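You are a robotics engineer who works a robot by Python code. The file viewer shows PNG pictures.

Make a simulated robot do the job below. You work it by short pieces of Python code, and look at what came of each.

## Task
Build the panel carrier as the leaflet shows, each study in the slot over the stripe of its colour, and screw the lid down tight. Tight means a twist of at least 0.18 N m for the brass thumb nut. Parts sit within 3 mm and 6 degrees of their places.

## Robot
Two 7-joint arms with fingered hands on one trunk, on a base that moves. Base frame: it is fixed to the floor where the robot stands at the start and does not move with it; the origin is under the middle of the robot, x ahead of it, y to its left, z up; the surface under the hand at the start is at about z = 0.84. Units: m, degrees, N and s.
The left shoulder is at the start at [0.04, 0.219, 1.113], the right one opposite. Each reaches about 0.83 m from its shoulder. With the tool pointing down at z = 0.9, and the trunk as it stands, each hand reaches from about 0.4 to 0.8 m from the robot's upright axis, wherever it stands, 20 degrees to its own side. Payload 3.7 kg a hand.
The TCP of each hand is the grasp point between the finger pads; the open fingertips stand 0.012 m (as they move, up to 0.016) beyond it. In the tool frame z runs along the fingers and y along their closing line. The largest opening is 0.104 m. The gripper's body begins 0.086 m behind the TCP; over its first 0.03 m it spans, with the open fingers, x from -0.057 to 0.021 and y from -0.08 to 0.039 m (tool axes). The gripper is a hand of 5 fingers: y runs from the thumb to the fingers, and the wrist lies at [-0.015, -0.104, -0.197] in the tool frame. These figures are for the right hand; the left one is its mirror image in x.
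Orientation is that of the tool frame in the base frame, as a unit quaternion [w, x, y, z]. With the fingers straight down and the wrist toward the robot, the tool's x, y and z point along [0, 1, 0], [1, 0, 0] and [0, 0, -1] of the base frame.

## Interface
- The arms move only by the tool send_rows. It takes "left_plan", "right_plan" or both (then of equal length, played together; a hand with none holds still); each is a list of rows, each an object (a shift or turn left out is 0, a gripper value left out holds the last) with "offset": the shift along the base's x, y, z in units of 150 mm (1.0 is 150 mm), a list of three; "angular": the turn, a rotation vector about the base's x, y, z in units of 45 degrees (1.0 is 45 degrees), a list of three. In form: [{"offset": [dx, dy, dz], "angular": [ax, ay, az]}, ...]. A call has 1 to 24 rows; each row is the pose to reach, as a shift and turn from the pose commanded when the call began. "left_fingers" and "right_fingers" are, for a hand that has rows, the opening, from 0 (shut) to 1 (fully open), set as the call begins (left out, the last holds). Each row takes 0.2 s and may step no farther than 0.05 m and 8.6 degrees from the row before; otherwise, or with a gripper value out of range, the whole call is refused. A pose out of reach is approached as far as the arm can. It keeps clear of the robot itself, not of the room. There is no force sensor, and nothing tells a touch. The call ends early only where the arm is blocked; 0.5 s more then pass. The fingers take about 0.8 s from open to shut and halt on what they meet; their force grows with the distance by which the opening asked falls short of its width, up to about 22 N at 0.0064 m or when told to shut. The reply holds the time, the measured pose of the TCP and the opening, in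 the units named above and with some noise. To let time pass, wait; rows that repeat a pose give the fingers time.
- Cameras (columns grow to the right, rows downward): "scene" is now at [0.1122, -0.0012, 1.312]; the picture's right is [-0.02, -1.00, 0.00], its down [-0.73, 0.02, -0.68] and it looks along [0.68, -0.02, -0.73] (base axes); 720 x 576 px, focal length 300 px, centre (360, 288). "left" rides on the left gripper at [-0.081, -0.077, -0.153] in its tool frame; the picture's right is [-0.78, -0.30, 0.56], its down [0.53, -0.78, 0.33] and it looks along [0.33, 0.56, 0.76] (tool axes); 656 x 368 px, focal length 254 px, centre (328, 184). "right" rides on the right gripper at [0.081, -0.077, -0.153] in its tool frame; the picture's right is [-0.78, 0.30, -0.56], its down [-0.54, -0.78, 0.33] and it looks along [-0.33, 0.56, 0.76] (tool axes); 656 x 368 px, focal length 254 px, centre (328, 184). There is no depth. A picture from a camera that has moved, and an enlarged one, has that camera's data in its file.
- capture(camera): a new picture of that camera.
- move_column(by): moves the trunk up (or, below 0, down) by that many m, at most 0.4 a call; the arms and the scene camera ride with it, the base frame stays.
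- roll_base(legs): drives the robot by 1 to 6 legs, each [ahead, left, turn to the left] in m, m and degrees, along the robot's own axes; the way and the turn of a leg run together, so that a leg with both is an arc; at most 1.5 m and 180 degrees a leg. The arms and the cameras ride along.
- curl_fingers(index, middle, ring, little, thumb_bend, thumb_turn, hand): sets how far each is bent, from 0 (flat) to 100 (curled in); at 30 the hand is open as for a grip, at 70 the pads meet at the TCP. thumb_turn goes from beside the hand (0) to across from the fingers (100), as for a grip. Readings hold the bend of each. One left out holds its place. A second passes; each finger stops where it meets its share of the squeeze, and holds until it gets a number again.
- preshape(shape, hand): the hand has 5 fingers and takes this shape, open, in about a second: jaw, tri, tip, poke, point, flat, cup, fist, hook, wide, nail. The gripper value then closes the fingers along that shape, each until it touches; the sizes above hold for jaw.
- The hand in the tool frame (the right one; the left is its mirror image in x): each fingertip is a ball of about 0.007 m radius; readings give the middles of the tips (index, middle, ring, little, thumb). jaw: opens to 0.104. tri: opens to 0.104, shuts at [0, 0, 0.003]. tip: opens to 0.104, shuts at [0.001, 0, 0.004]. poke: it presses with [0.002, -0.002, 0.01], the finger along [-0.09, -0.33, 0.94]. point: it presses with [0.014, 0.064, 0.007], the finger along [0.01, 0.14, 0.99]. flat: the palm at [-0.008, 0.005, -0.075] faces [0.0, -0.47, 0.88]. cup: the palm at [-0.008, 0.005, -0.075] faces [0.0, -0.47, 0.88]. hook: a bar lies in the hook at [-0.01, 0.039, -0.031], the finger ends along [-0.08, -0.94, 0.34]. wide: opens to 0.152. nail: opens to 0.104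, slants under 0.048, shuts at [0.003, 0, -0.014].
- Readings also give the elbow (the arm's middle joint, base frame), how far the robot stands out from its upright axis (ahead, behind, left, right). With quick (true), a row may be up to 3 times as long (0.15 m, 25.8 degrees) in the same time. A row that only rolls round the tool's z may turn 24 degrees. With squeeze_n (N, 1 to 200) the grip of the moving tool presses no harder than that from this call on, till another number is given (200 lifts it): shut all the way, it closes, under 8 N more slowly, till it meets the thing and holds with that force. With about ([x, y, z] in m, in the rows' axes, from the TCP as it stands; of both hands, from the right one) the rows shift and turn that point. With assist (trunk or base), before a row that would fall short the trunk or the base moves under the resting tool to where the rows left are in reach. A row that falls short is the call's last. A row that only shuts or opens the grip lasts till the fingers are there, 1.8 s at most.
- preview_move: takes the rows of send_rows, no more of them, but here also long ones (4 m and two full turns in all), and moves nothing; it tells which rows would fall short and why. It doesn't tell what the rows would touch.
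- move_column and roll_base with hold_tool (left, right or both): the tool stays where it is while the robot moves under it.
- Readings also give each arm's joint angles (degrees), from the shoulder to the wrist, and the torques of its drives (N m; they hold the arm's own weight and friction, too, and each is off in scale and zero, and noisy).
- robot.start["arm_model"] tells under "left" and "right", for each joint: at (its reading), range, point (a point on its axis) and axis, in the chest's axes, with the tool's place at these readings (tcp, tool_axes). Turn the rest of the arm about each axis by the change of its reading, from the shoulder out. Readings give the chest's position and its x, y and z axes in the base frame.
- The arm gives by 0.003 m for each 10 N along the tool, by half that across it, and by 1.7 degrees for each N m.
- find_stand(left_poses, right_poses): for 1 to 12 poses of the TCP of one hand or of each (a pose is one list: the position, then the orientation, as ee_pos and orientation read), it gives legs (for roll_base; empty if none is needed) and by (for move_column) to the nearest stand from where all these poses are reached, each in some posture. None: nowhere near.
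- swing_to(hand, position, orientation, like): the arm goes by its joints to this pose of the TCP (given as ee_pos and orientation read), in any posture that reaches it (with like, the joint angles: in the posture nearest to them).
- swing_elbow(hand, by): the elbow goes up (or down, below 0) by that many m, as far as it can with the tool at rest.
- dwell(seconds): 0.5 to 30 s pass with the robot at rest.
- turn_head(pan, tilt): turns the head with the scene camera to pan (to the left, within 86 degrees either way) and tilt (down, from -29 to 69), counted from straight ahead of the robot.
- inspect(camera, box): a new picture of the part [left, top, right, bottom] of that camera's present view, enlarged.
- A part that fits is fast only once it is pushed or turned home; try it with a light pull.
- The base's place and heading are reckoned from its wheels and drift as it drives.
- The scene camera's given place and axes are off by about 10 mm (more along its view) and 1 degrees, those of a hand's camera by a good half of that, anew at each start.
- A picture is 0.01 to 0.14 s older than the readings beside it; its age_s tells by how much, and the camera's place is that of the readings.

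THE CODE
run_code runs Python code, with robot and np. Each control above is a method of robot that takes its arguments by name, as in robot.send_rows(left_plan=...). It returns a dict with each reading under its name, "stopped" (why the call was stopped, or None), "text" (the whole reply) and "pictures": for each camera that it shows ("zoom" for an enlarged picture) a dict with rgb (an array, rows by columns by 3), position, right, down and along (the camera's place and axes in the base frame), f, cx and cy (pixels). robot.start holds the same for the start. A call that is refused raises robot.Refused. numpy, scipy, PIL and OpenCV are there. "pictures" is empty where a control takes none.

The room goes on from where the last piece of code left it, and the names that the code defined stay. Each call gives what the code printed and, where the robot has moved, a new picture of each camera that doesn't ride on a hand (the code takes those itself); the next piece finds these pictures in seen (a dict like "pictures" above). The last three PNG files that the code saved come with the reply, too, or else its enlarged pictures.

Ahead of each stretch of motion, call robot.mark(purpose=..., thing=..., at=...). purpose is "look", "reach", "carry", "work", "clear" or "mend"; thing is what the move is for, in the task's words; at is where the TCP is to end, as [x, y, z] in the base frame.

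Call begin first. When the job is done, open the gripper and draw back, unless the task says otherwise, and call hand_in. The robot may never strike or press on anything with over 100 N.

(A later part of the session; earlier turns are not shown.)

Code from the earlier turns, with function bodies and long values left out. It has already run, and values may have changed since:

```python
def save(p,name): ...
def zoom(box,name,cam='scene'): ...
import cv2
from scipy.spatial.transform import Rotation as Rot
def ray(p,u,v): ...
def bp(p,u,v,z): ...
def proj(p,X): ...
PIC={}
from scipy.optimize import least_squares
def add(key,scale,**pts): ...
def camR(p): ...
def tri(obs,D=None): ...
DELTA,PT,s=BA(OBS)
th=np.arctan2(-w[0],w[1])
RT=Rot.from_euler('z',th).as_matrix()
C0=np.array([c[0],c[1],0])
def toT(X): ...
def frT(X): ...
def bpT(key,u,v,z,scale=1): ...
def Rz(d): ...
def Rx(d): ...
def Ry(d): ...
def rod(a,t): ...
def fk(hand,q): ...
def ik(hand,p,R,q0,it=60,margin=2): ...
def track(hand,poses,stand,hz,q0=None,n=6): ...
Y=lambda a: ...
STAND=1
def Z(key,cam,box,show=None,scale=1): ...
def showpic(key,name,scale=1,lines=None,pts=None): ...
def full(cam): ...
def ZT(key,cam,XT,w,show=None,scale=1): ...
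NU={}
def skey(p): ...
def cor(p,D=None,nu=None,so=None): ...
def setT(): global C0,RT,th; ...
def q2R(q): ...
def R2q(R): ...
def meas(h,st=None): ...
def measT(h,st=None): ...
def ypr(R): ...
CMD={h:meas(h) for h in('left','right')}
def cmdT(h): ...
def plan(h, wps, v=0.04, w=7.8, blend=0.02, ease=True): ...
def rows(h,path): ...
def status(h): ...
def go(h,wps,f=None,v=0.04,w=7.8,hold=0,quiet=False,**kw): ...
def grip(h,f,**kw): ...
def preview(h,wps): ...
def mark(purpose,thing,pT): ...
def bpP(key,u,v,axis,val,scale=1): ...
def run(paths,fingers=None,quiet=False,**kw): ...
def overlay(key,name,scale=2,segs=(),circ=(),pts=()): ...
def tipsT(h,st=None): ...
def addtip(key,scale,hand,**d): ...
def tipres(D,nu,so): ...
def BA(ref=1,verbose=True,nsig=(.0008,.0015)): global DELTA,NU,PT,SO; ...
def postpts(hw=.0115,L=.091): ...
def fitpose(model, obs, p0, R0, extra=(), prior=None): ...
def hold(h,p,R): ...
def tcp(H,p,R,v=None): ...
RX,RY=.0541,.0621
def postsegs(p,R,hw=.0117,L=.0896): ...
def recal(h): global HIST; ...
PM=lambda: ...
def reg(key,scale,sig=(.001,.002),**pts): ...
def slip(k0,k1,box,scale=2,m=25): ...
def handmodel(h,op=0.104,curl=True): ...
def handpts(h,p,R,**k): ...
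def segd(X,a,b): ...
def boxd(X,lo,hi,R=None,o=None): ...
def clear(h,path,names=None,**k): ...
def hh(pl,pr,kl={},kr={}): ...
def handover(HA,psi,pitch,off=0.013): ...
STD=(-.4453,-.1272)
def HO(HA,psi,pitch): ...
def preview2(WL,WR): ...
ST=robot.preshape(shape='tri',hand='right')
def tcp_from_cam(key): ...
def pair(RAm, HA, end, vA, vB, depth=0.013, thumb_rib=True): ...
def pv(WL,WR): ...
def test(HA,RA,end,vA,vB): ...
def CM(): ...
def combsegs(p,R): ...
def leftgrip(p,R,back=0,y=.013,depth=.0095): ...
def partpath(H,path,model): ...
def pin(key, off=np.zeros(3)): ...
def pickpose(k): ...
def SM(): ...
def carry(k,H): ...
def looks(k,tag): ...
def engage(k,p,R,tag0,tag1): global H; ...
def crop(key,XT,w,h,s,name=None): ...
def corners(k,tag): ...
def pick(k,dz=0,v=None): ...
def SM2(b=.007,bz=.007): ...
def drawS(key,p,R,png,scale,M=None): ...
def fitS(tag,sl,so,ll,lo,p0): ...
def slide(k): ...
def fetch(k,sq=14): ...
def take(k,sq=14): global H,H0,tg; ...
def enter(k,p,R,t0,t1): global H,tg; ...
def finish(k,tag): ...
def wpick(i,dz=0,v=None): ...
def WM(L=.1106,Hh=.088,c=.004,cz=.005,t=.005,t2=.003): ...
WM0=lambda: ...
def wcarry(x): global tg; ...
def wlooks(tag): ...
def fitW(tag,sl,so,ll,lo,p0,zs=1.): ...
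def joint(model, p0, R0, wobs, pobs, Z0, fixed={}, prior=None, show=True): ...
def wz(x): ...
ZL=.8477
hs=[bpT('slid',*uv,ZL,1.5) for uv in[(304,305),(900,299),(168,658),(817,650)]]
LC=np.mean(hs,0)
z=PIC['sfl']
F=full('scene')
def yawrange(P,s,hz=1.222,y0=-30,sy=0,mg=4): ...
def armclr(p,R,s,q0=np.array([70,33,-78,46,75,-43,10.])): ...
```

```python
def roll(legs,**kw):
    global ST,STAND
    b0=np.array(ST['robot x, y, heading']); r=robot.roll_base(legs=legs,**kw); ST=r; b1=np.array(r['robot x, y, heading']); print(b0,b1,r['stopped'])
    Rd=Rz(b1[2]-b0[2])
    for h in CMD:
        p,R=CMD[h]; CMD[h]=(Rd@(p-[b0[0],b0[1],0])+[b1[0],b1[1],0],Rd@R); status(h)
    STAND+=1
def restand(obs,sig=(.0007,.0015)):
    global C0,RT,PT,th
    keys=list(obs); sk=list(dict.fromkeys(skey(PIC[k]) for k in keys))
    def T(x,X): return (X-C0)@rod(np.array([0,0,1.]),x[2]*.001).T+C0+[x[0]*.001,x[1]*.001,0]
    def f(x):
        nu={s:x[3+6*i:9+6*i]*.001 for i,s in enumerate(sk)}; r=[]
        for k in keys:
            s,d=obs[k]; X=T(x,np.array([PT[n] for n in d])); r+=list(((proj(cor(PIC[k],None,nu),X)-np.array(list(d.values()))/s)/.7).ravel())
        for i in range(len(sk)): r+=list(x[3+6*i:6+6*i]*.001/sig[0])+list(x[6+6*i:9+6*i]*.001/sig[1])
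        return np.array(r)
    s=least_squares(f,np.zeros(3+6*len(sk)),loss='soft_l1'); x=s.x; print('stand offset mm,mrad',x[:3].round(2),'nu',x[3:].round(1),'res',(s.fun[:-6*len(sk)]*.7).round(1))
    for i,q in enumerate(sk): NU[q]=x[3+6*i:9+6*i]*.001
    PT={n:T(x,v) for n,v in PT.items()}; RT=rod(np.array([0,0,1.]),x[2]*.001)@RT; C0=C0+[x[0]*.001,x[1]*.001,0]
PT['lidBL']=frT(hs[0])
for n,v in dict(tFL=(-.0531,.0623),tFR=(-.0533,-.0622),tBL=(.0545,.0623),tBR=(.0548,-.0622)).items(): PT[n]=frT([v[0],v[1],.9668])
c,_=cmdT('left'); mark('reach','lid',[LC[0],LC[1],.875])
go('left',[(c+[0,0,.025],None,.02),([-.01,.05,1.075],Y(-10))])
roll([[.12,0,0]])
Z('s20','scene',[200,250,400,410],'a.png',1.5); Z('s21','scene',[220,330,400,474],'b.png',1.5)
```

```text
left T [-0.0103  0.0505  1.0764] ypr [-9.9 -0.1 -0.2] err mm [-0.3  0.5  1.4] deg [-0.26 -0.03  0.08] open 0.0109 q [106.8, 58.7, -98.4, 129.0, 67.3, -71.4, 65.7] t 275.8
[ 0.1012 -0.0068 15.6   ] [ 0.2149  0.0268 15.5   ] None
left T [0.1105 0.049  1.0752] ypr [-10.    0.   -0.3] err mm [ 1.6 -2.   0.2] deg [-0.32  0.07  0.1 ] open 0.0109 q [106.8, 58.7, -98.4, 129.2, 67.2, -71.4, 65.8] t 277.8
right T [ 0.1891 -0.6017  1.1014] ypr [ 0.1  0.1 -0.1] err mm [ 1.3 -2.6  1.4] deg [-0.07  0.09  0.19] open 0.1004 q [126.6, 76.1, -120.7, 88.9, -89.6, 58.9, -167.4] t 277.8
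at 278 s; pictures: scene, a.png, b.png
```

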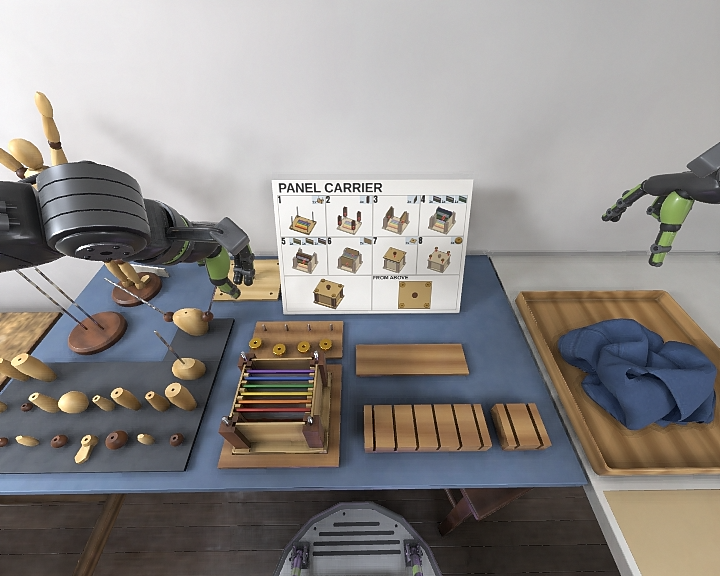

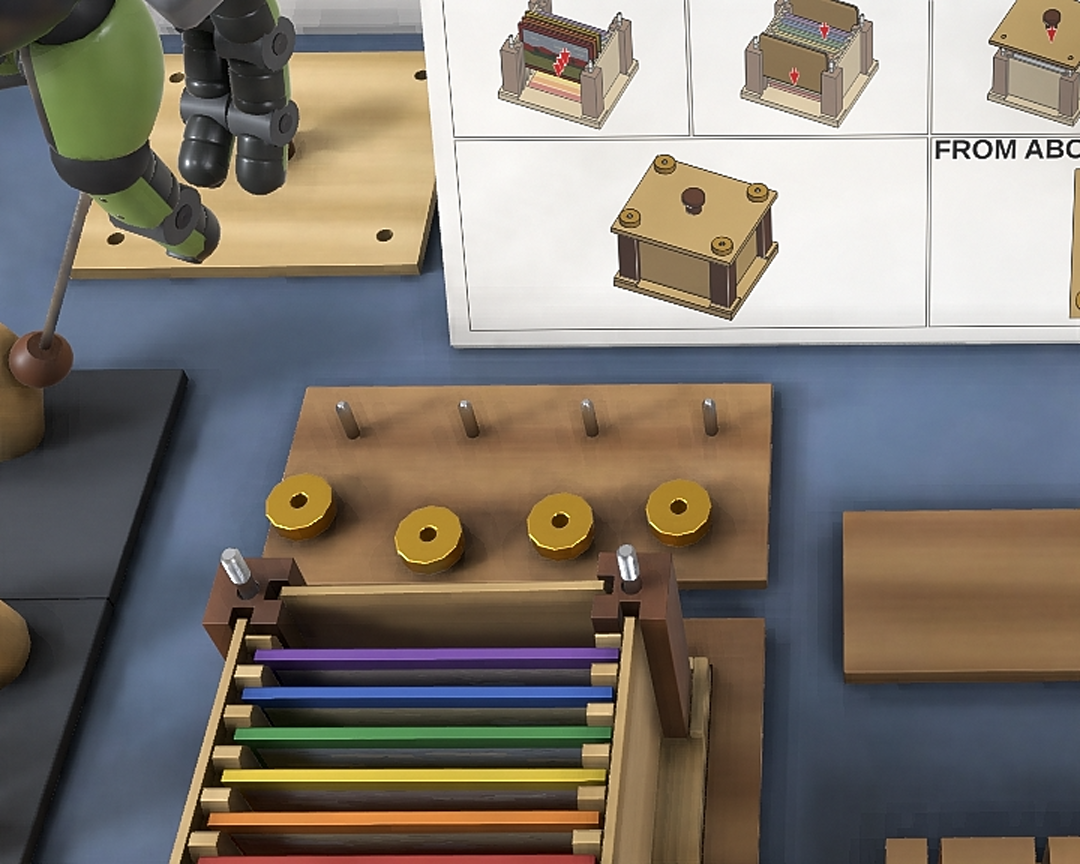

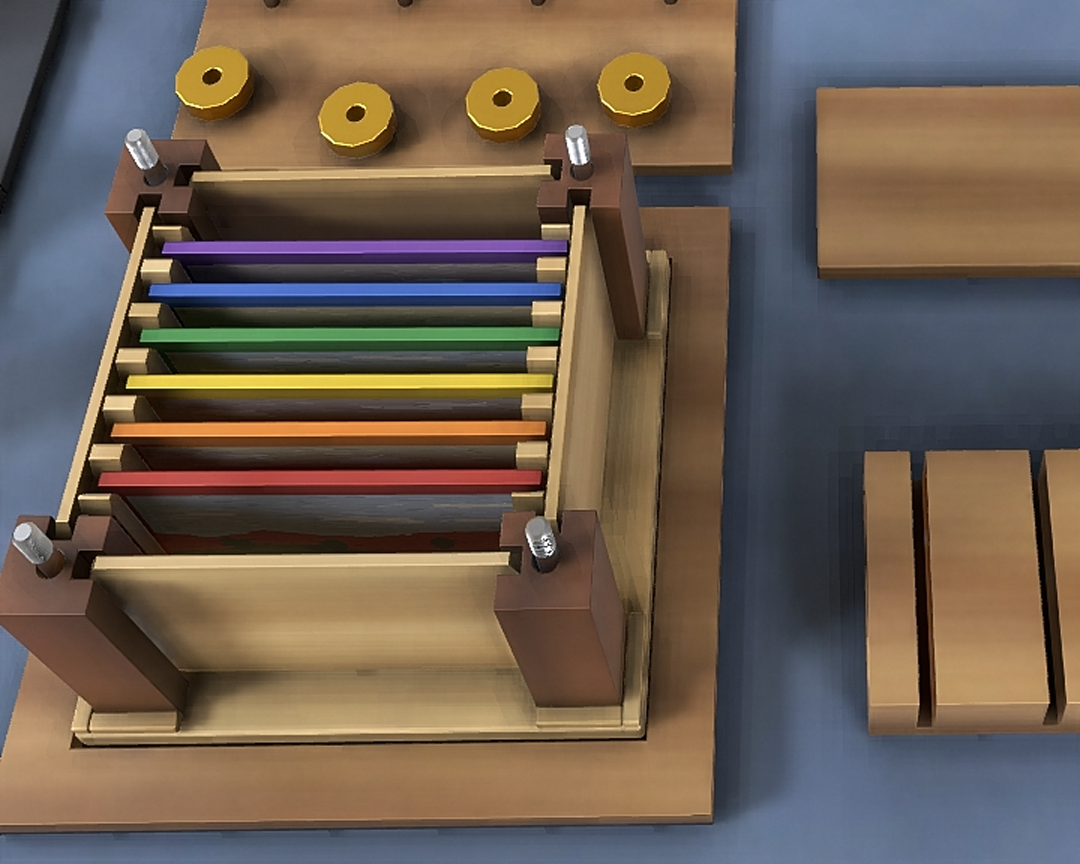

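```python
restand({'s20':(1.5,dict(lidFL=(115,239),lidFR=(385,235),lidBR=(421,75),lidBL=(177,77),n1=(298,501),n2=(428,534),n3=(560,520),n4=(678,506),tBL=(230,554),tBR=(626,551))),
 's21':(1.5,dict(n1=(212,76),n2=(355,113),n3=(502,98),n4=(634,83),tBL=(135,135),tBR=(576,131),tFL=(24,531),tFR=(538,526)))})
status('left'); status('right')
r=robot.preview_move(left_plan=[{'offset':[0,0,0],'angular':[0,0,0]}]); print(r.keys()); print(r['text'][:600])
```

```text
stand offset mm,mrad [ 0.99 -1.23 -0.21] nu [-0.  -0.  -0.   0.5  0.6 -0.5] res [ 0.4 -0.4 -0.6  0.2  0.3 -0.2 -0.1  0.4  0.3 -0.4  0.1 -0.3 -0.1 -0.   0.4  0.1 -0.6  0.9  0.3 -0.1 -0.3  0.1  0.5 -0.1 -0.  -0.2  0.  -0.4 -0.4
  1.4  0.   0.7 -0.3 -0.3  0.2 -0.6]
left T [0.1098 0.0505 1.0752] ypr [-10.    0.   -0.3] err mm [ 1.6 -2.   0.2] deg [-0.32  0.07  0.1 ] open 0.0109 q [106.8, 58.7, -98.4, 129.2, 67.2, -71.4, 65.8] t 277.8
right T [ 0.1886 -0.6002  1.1014] ypr [ 0.1  0.1 -0.1] err mm [ 1.3 -2.6  1.4] deg [-0.07  0.09  0.19] open 0.1004 q [126.6, 76.1, -120.7, 88.9, -89.6, 58.9, -167.4] t 277.8
dict_keys(['stopped', 'text', 'every row is in reach', 'left fingertips at the last pose, as now bent (base frame)', 'pictures'])
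every row is in reach
left fingertips at the last pose, as now bent (base frame): [[0.605, 0.305, 1.071], [0.603, 0.323, 1.071], [0.582, 0.337, 1.13], [0.58, 0.349, 1.136], [0.578, 0.312, 1.072]]
at 278 s; pictures: scene
```

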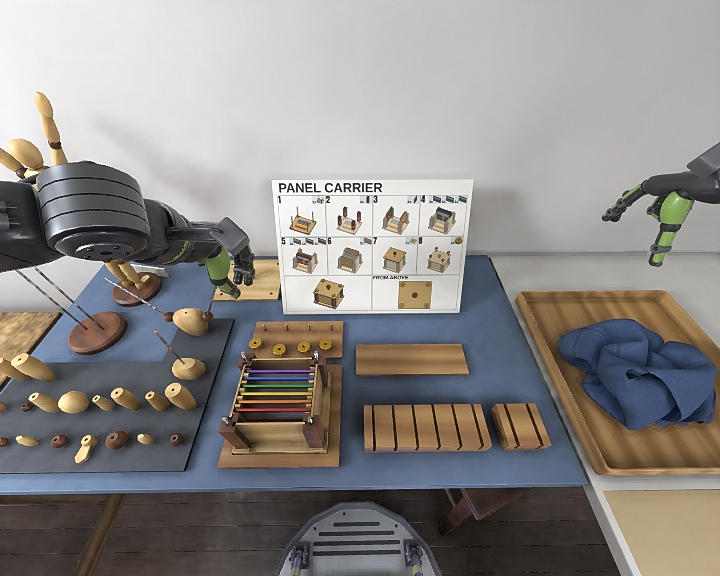

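```python
def cmdfix(h,apply=True):
    p0,R0=CMD[h]; tips=np.array(ST[h+'_fingertips']); A=[];B=[]; rng=np.random.default_rng(1)
    for i in range(8):
        off=rng.uniform(-.004,.004,3); ang=np.array([0,0,[-20,20][i%2]])+rng.uniform(-1,1,3)
        r=robot.preview_move(**{h+'_plan':[{'offset':list(off/.15),'angular':list(ang/45)}]})
        X=np.array(r[h+' fingertips at the last pose, as now bent (base frame)'])
        R=Rot.from_rotvec(np.radians(ang)).as_matrix()@R0
        B.append(X-(p0+off+tips@R.T))
    B=np.array(B); e=B.mean((0,1)); print('cmd offset mm',(e*1000).round(2),'per tip',(B.mean(0)*1000).round(1).tolist())
    if apply: CMD[h]=(p0+e,R0)
    return e
e=cmdfix('left'); cmdfix('right'); HIST=[]
KZ=.8745
c,_=cmdT('left')
W=[([.26,.125,1.075],Y(-10)),([LC[0]-.005,LC[1],1.045],Y(-10)),([LC[0],LC[1],.905],Y(-10),.03)]
print(pv(W+[([LC[0],LC[1],KZ],None)],None)); clear('left',plan('left',W),names=['mrod','leaf','mann'],op=.047)
```

```text
cmd offset mm [ 1.35 -0.71 -0.28] per tip [[1.4, -0.4, 0.1], [1.4, -1.3, -0.0], [1.0, -0.4, -0.3], [1.9, -0.8, -0.8], [1.0, -0.6, -0.4]]
cmd offset mm [ 1.2  -1.95  1.37] per tip [[1.3, -2.3, 1.1], [1.2, -1.8, 1.7], [1.5, -1.6, 1.4], [1.1, -2.2, 1.7], [0.9, -1.8, 0.9]]
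every row is in reach
{'mrod': (41, 3), 'leaf': (71, 6), 'mann': (61, 12)} of 13
at 278 s; pictures: scene
```

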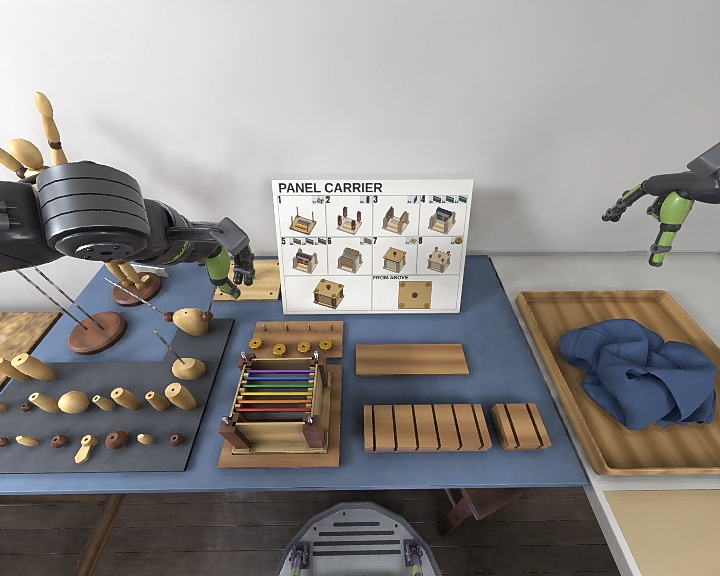

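```python
CMD['right']=(CMD['right'][0]-[0,0,.00137],CMD['right'][1]); CMD['left']=(CMD['left'][0]+[0,0,.00028],CMD['left'][1])
mark('reach','lid',[LC[0],LC[1],KZ])
go('left',W,f=.44); print(ST['left_fingertips'],toT(ST['left_elbow']))
Z('ll0','left',[170,60,570,284],'a.png',2); ZT('sl0','scene',[.28,.146,.95],170,'b.png',1.5)
```

```text
left T [0.3459 0.1465 0.905 ] ypr [-9.9  0.  -0.3] err mm [-0.3  0.7  0. ] deg [-0.32  0.07  0.09] open 0.0444 q [81.3, 36.8, -99.1, 58.4, 80.1, -38.1, 18.9] t 280.7
[[-0.009, 0.0306, 0.0048], [0.0091, 0.0305, 0.0044], [0.0249, -0.0071, -0.0549], [0.0373, -0.0089, -0.0614], [0.0013, -0.0312, 0.0029]] [-0.025   0.2678  1.1815]
at 281 s; pictures: scene, a.png, b.png
```

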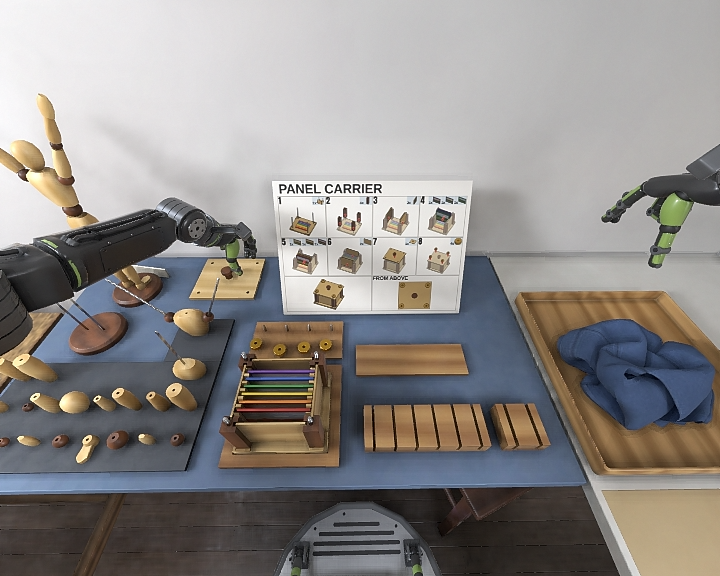

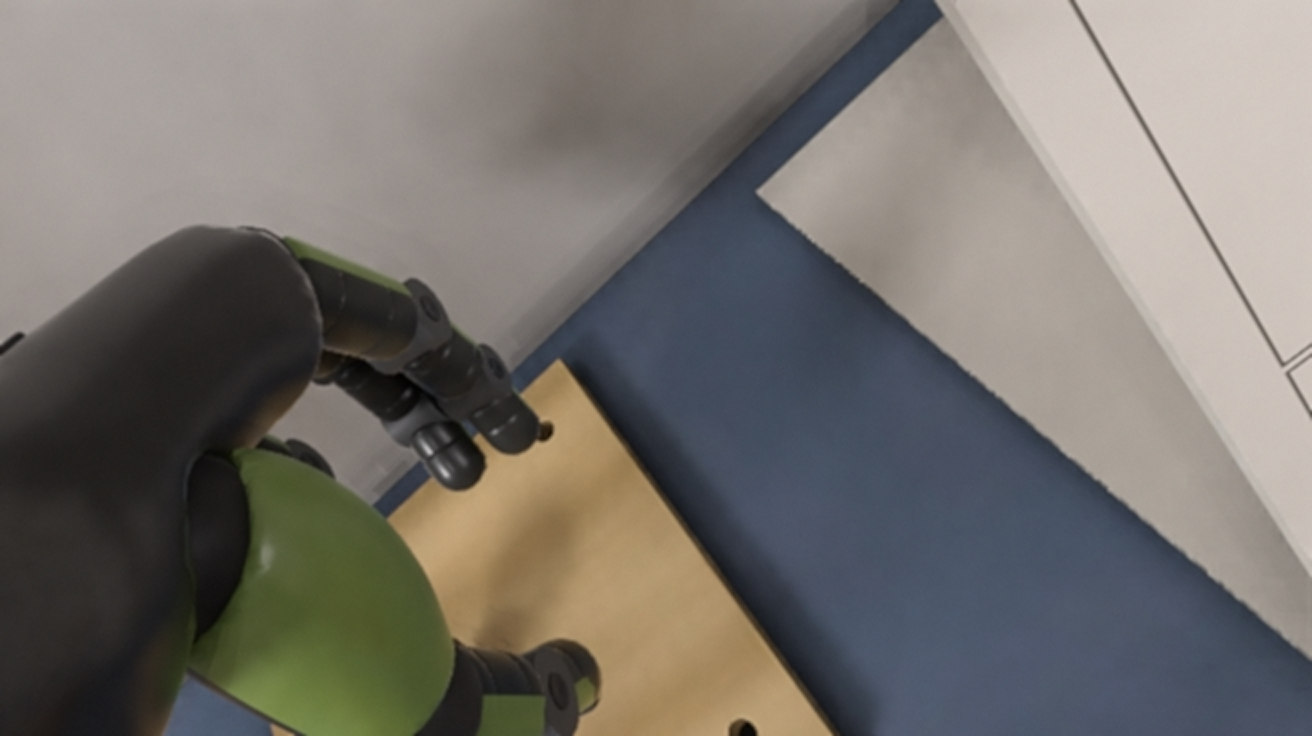

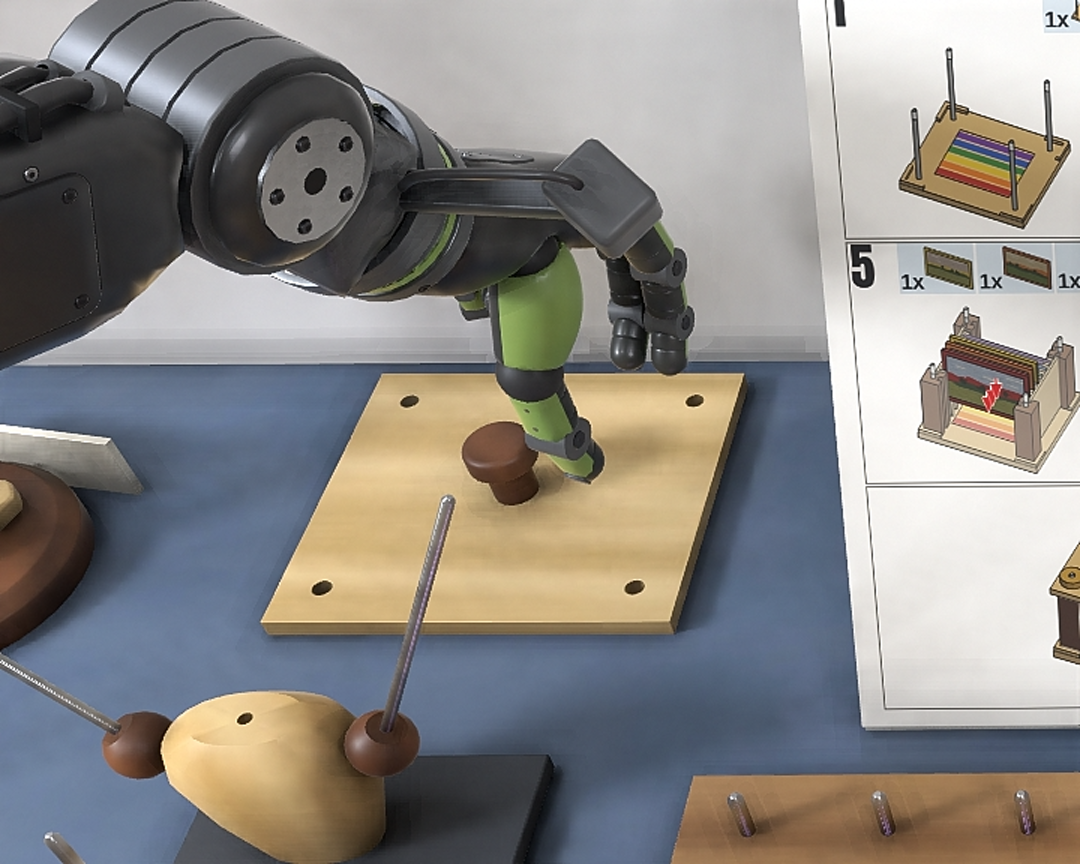

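```python
for k,s in(('sl0',1.5),('ll0',2)):
    C=cor(PIC[k]); print(k,toT(C['position']),'knob',proj(C,frT([LC[0],LC[1],.876]))*s,'tips',[(proj(C,frT(t))*s).round().tolist() for t in tipsT('left')],{n:(proj(C,PT[n])*s).round().tolist() for n in('lidFR','lidBR','lidFL','lidBL')})
print([t.round(4) for t in tipsT('left')]); print(ST['left_ee_pos'],ST['robot x, y, heading'],ST['chest position'],LC)
print(ST['text'])
```

```text
sl0 [-0.2084 -0.1313  1.4206] knob [639.0518 451.7235] tips [[673.0, 360.0], [630.0, 355.0], [504.0, 297.0], [464.0, 283.0], [583.0, 460.0]] {'lidFR': [785.0, 597.0], 'lidBR': [828.0, 408.0], 'lidFL': [470.0, 601.0], 'lidBL': [541.0, 412.0]}
ll0 [0.2493 0.0801 1.0608] knob [573.2472 566.7719] tips [[510.0, 427.0], [456.0, 465.0], [248.0, 584.0], [176.0, 619.0], [555.0, 678.0]] {'lidFR': [950.0, 604.0], 'lidBR': [681.0, 318.0], 'lidFL': [556.0, 901.0], 'lidBL': [406.0, 573.0]}
[array([0.3745, 0.1324, 0.9002]), array([0.3775, 0.1502, 0.9005]), array([0.3433, 0.1726, 0.9598]), array([0.3436, 0.1851, 0.9662]), array([0.3154, 0.1531, 0.9021])]
[0.7937, 0.4681, 0.905] [0.2148, 0.0267, 15.5] [0.2216, 0.0247, 1.2262] [0.3462 0.1458 0.8477]
time: 280.7
left_ee_pos: [0.7937, 0.4681, 0.905]
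left_orientation: [0.002, 0.671, 0.741, -0.002]
left_opening: 0.0444
left_shape: tri
left_bend: [52.0, 53.0, 95.0, 96.0, 54.0, 100.0]
left_fingertips: [[-0.009, 0.0306, 0.0048], [0.0091, 0.0305, 0.0044], [0.0249, -0.0071, -0.0549], [0.0373, -0.0089, -0.0614], [0.0013, -0.0312, 0.0029]]
left_joint angles: [81.3, 36.8, -99.1, 58.4, 80.1, -38.1, 18.9]
left_joint torques: [14.69, 1.66, 4.95, -0.27, -0.25, 0.97, 0.11]
left_elbow: [0.4039, 0.4853, 1.1815]
right_ee_pos: [0.8413, -0.2933, 1.1017]
right_orientation: [0.0, 0.604, 0.797, -0.001]
right_opening: 0.1004
right_shape: tri
right_bend: [30.0, 30.0, 95.0, 96.0, 32.0, 97.0]
right_fingertips: [[0.0084, 0.0591, 0.003], [-0.0092, 0.0591, 0.0045], [-0.0252, -0.007, -0.0558], [-0.0368, -0.0076, -0.0618], [-0.0005, -0.0595, 0.0007]]
right_joint angles: [126.4, 76.3, -120.8, 89.2, -89.8, 58.6, -167.2]
right_joint torques: [9.07, -9.86, 8.58, -1.19, 0.06, -0.94, -0.15]
right_elbow: [0.4731, -0.4485, 1.2742]
left joints allow a turn about the tool's z of: [40.0, -80.0]
trunk travel left (down, up): [-0.461, 0.01]
robot x, y, heading: [0.2148, 0.0267, 15.5]
stands out: [0.742, 0.294, 0.458, 0.584]
chest position: [0.2216, 0.0247, 1.2262]
chest axes: [[0.9636, 0.2674, -0.0029], [-0.2674, 0.9636, 0.0009], [0.003, -0.0001, 1.0]]
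head pan, tilt: [-1.3, 47.1]
at 281 s; pictures: none, as the robot has not moved
```

```python
Z('sl1','scene',[150,220,350,380],'a.png',1.5); Z('ll1','left',[100,140,500,364],'b.png',2)
hs=[bpT('sl0',*uv,ZL,1.5) for uv in[(409,401),(694,400),(321,588),(634,587)]]; print(np.round(hs,4),np.mean(hs,0))
print(bpT('ll0',545,431,ZL,2),bpT('ll0',742,731,ZL,2))
```

```text
[[0.4075 0.268  0.8477]
 [0.407  0.1438 0.8477]
 [0.2987 0.2687 0.8477]
 [0.298  0.1442 0.8477]] [0.3528 0.2062 0.8477]
[0.4046 0.1401 0.8477] [0.2971 0.1404 0.8477]
at 281 s; pictures: a.png, b.png
```

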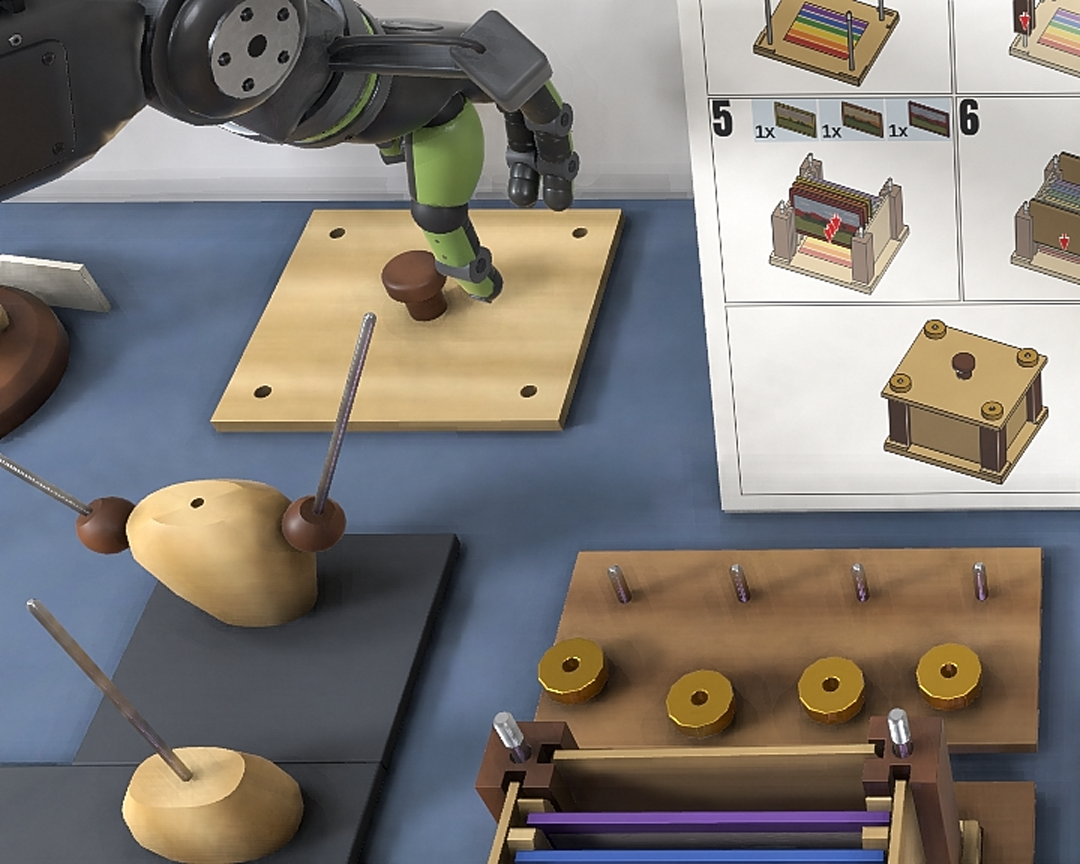

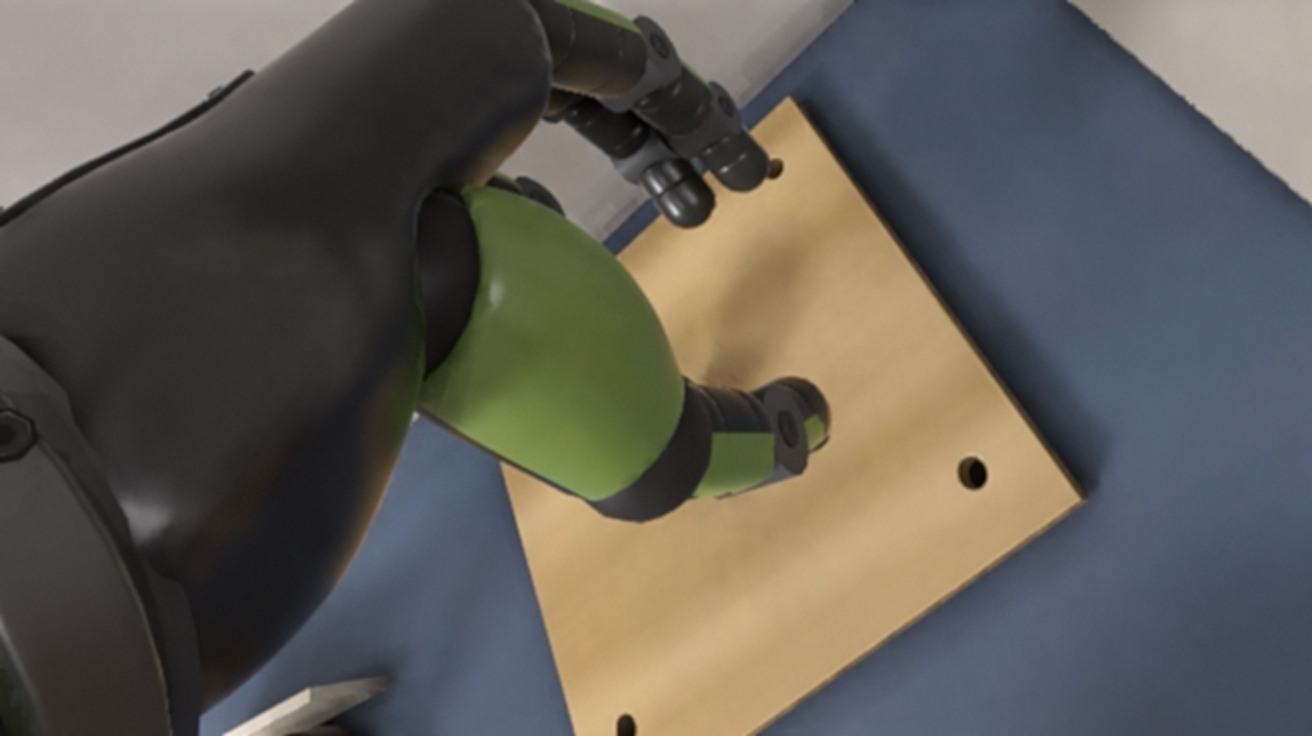

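```python
reg('sl1',1.5,n1=(571,664),n2=(699,697),n3=(831,684),n4=(948,670),tBL=(501,718),tBR=(896,716))
hs=[bpT('sl1',*uv,ZL,1.5) for uv in[(337,233),(580,232),(262,392),(528,391)]]; print(np.round(hs,4),np.mean(hs,0))
print('table rear',bpT('sl1',450,203,.841,1.5),'lid rear',bpT('sl1',623,210,ZL,1.5))
print('unpinned',[bpT('ll1',*uv,ZL,2).round(4) for uv in[(775,168),(972,473),(626,727)]])
pin('ll1'); print([bpT('ll1',*uv,ZL,2).round(4) for uv in[(775,168),(972,473),(626,727)]])
print([ (h[1]*1000).round(1) for h in HIST if h[0]=='left'])
print('rod1',toT(tri([('sman',699/1.5,582/1.5),('sl1',370/1.5,316/1.5)])),'rod3',toT(tri([('sman',541/1.5,710/1.5),('sl1',32/1.5,603/1.5)])))
Z('sl2','scene',[0,200,200,360],'a.png',1.5)
```

```text
reg sl1 [ 0.6 -0.1 -0.3  0.3 -0.4 -1.8] res [-0.6 -0.1  0.1  0.1 -0.4 -0.2  0.5  0.1  0.   0.8  0.3 -0.6]
[[0.407  0.2679 0.8477]
 [0.4069 0.1433 0.8477]
 [0.2981 0.2684 0.8477]
 [0.2978 0.144  0.8477]] [0.3524 0.2059 0.8477]
table rear [0.437  0.2202 0.841 ] lid rear [0.4236 0.1246 0.8477]
unpinned [array([0.4046, 0.1399, 0.8477]), array([0.2962, 0.141 , 0.8477]), array([0.2974, 0.2657, 0.8477])]
pin [ 0.   0.7  0.6  2.7 -3.   4.6]
[array([0.4054, 0.1406, 0.8477]), array([0.2969, 0.1421, 0.8477]), array([0.2987, 0.267 , 0.8477])]
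[array([-0.4,  0.6,  0. ])]
rod1 [0.1808 0.1242 1.0198] rod3 [0.0829 0.2098 0.9917]
at 281 s; pictures: a.png
```

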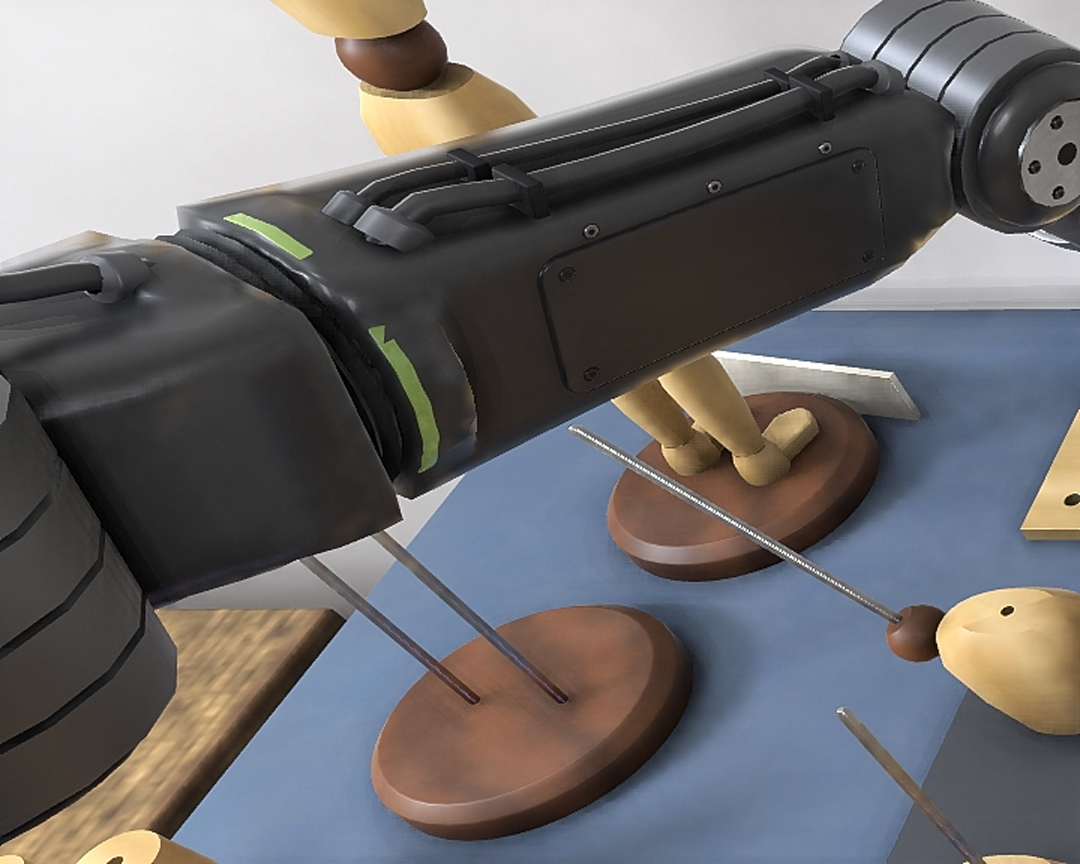

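```python
print('rod2',toT(tri([('sman',405/1.5,585/1.5),('sl2',571/1.5,428/1.5)])))
print('feet',bpT('sl2',760,470,.865,1.5),bpT('sl2',690,460,.865,1.5))
for uv in[(268,100),(287,228),(303,324),(430,560)]: print(uv,bpP('sman',*uv,0,.33,1.5).round(3))
LC=np.array([.352,.2045,ZL])
W=[([LC[0],LC[1],.903],Y(-10),.03),([LC[0],LC[1],KZ],None,.012)]
print(pv(W+[([LC[0]-.01,LC[1]-.01,1.08],None)],None)); clear('left',plan('left',W),names=['mrod','leaf','mann'],op=.047); print(armclr([LC[0],LC[1],KZ],Y(-10),.119))
```

```text
rod2 [0.1826 0.3331 1.0172]
feet [0.3024 0.4065 0.865 ] [0.3089 0.4418 0.865 ]
(268, 100) [0.33  0.349 1.271]
(287, 228) [0.33  0.383 1.2  ]
(303, 324) [0.33  0.412 1.137]
(430, 560) [0.33  0.43  0.931]
every row is in reach
{'mrod': (42, 5), 'leaf': (78, 0), 'mann': (58, 5)} of 6
(np.float64(0.0), array([ 69.,  36., -76.,  45.,  79., -42.,  -2.]), array([-0.035,  0.26 ,  1.132]), array([0.252, 0.237, 1.072]), np.float64(0.135), np.float64(0.113))
at 281 s; pictures: scene
```

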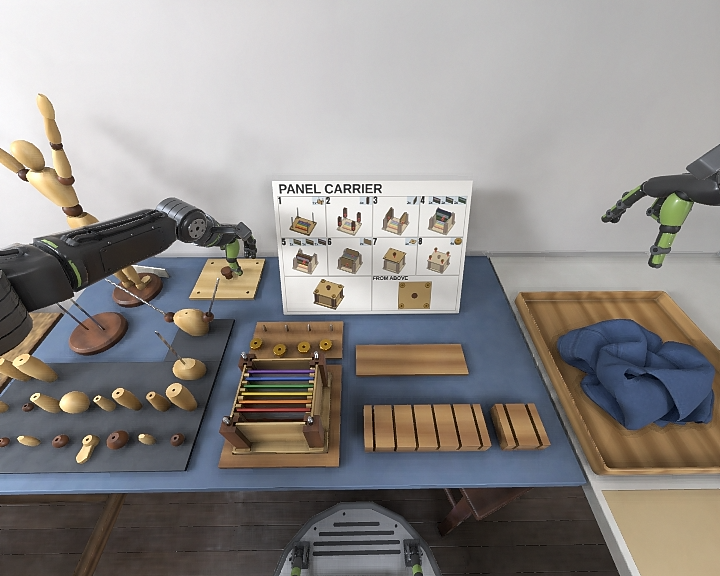

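```python
G=np.array([LC[0]-.001,LC[1],KZ]); mark('reach','lid',G)
go('left',[(G+[0,0,.022],Y(-10),.025)])
Z('ll2','left',[190,110,490,278],'a.png',2); ZT('sl3','scene',[LC[0],LC[1],.88],90,'b.png',1.5)
pin('ll2'); overlay('ll2','a.png',2,circ=[(t,.007) for t in tipsT('left')],pts=[LC+[0,0,.0275]]+[LC+[sx*.0545,sy*.0622,0] for sx in(1,-1) for sy in(1,-1)])
```

```text
left T [0.3514 0.2054 0.8967] ypr [-9.9  0.  -0.3] err mm [0.4 0.9 0.2] deg [-0.32  0.07  0.09] open 0.0444 q [77.6, 38.5, -93.4, 49.2, 89.1, -38.0, 1.8] t 282.2
pin [ 0.9 -0.3 -0.9  1.  -2.6  5.6]
at 282 s; pictures: scene, b.png, a.png
```

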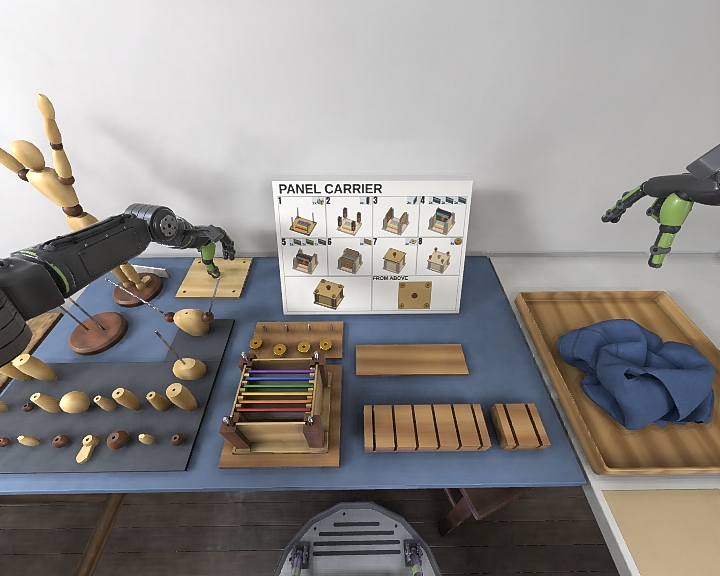

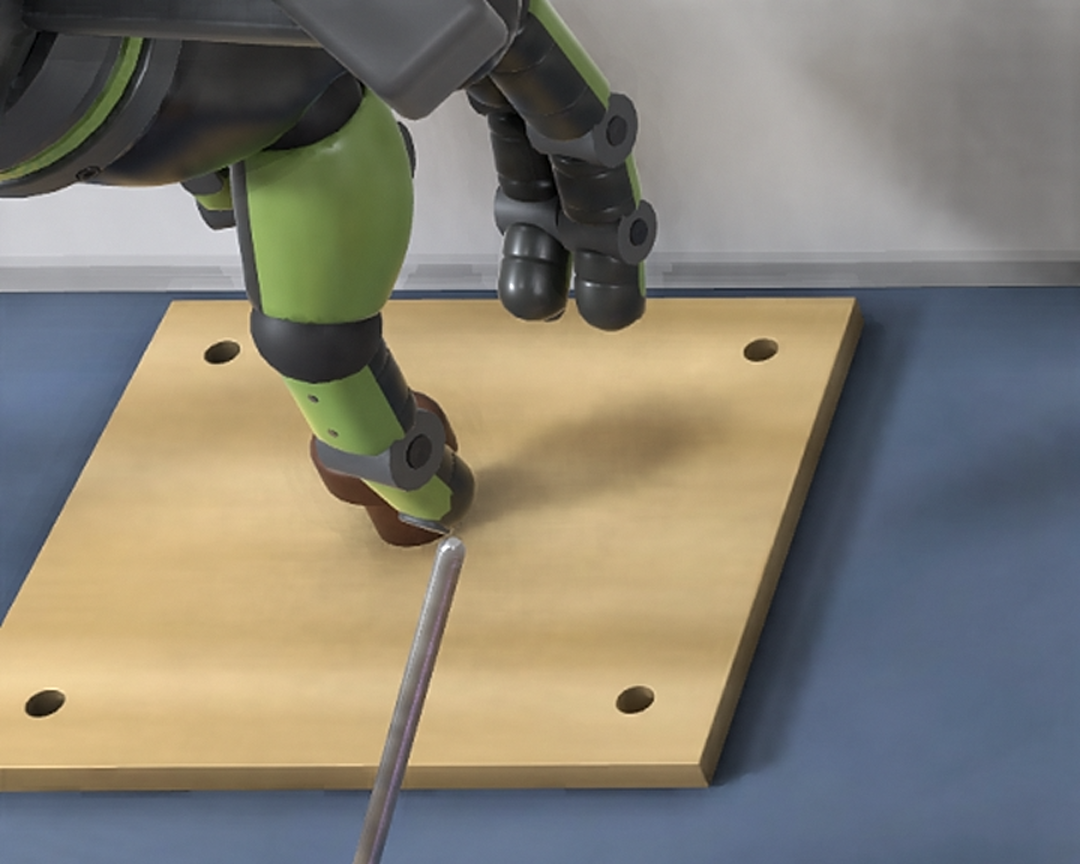

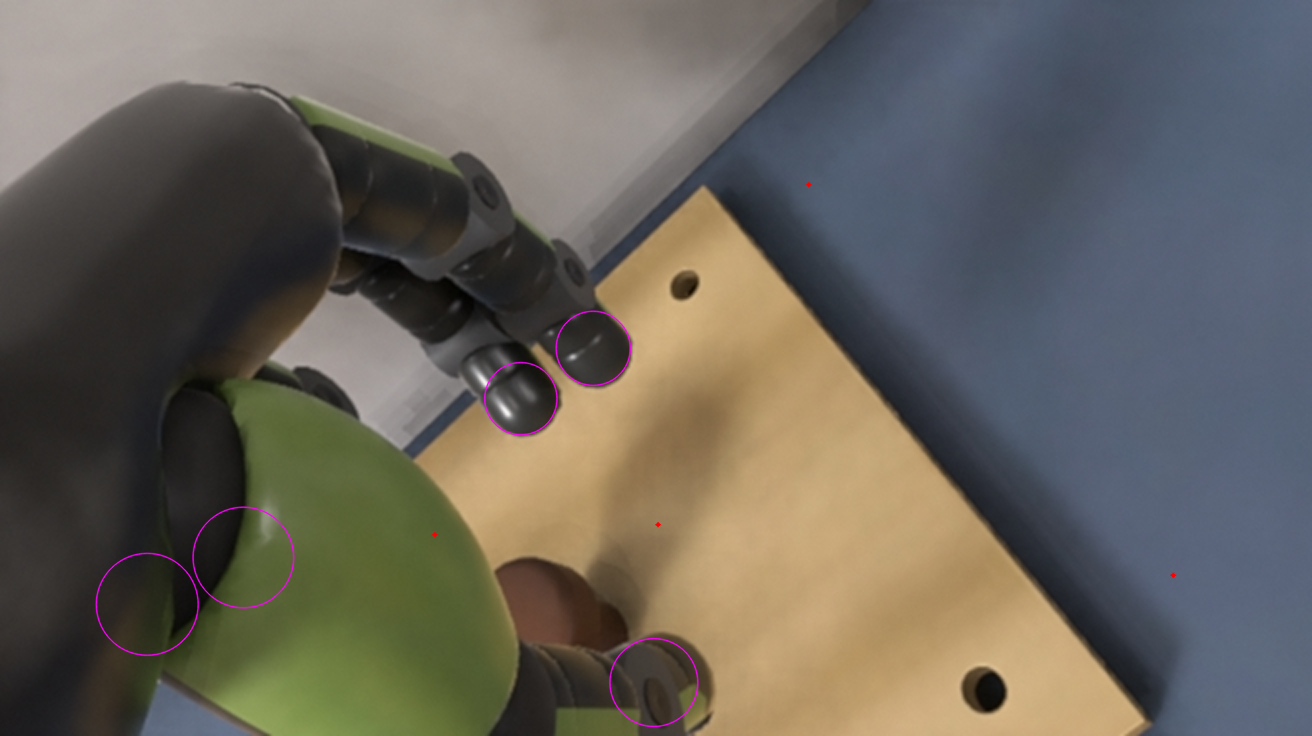

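```python
print([bpT('ll2',*uv,ZL,2).round(4) for uv in[(684,285),(984,690)]])
print([bpT('sl3',*uv,ZL,1.5).round(4) for uv in[(222,352),(760,350),(44,702),(635,699)]])
import time
def holes(key,guess,show=None):
    z=PIC[key]; C=cor(z); g=cv2.cvtColor(z['rgb'].astype('uint8'),cv2.COLOR_RGB2GRAY).astype(float); out=[]
    for X in guess:
        u,v=proj(C,frT(X)); r=int(.012*C['f']/((frT(X)-C['position'])@C['along']))
        u0,v0=int(u)-r,int(v)-r
        if u0<0 or v0<0: out.append(None); continue
        w=g[v0:v0+2*r,u0:u0+2*r]; m=w<np.median(w)*.72
        if m.sum()<5: out.append(None); continue
        n,lab,st,ce=cv2.connectedComponentsWithStats(m.astype('uint8')); i=1+np.argmin(np.linalg.norm(ce[1:]-r,axis=1)+1e3*(st[1:,4]<5))
        out.append(bpT(key,u0+ce[i][0]+.5,v0+ce[i][1]+.5,X[2]))
    return out
for i in range(3):
    r=robot.inspect(camera='scene',box=[160,230,280,326]); z=dict(r['pictures']['zoom']); z['cam']='scene'; z['stand']=STAND; PIC['t%d'%i]=z
    print(r['text'][:200].replace('\n',' | '),z.get('age_s'))
    print(holes('t%d'%i,[np.array([.406,.178,ZL]),np.array([.298,.178,ZL])]))
    time.sleep(.3)
showpic('t2','a.png',1.5)
```

```text
[array([0.41  , 0.1786, 0.8477]), array([0.3011, 0.1789, 0.8477])]
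[array([0.4111, 0.3048, 0.8477]), array([0.4106, 0.1805, 0.8477]), array([0.3027, 0.3051, 0.8477]), array([0.3023, 0.1804, 0.8477])]
6.00 times; it has an f, cx and cy of its own 0.113
[array([0.4106, 0.1803, 0.8477]), array([0.302 , 0.1804, 0.8477])]
6.00 times; it has an f, cx and cy of its own 0.113
[array([0.4106, 0.1803, 0.8477]), array([0.302 , 0.1804, 0.8477])]
6.00 times; it has an f, cx and cy of its own 0.113
[array([0.4106, 0.1803, 0.8477]), array([0.302 , 0.1804, 0.8477])]
at 282 s; pictures: a.png
```

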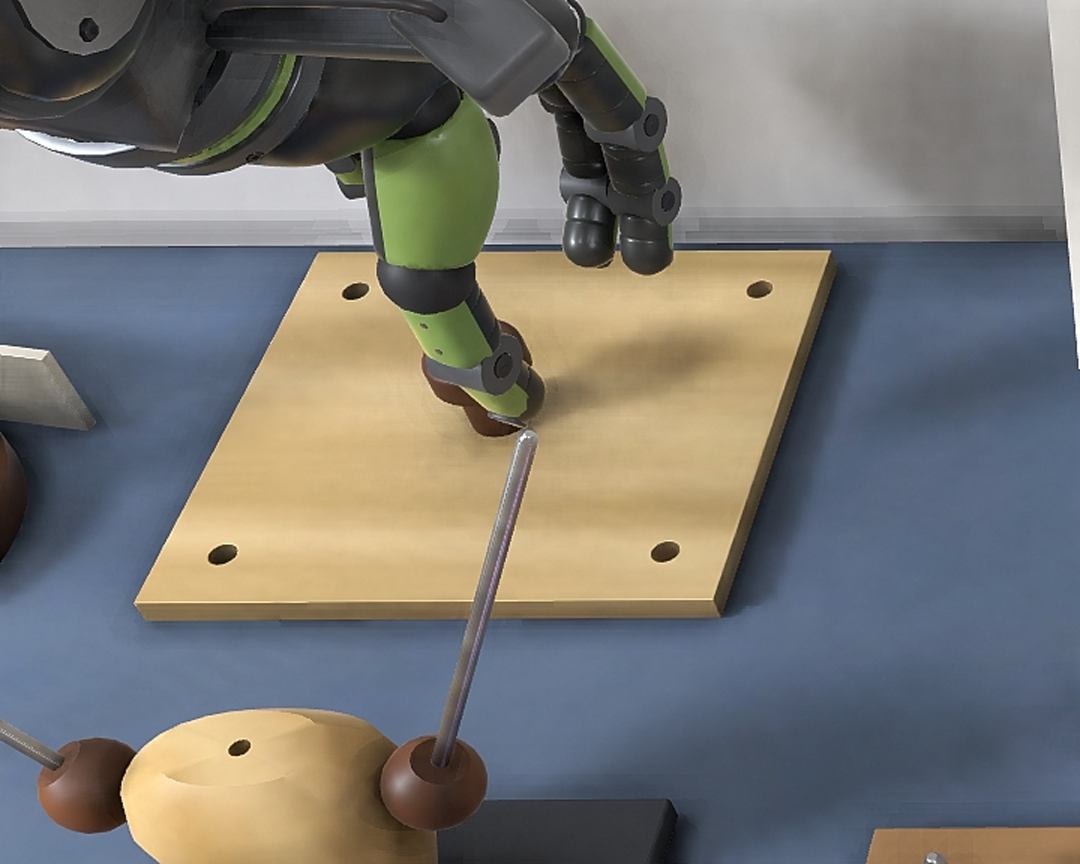

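```python
ST=robot.dwell(seconds=.5); status('left')
Z('t3','scene',[150,230,270,326],'a.png',1.5)
print(holes('t3',[np.array([.4106,.186,ZL]),np.array([.302,.186,ZL])]))
```

```text
left T [0.3509 0.2046 0.8947] ypr [-10.   -0.1  -0.2] err mm [-0.1  0.1 -1.8] deg [-0.25 -0.03  0.01] open 0.0444 q [77.6, 38.6, -93.5, 49.6, 88.8, -37.9, 2.2] t 282.7
[array([0.4106, 0.1804, 0.8477]), array([0.302 , 0.1805, 0.8477])]
at 283 s; pictures: scene, a.png
```

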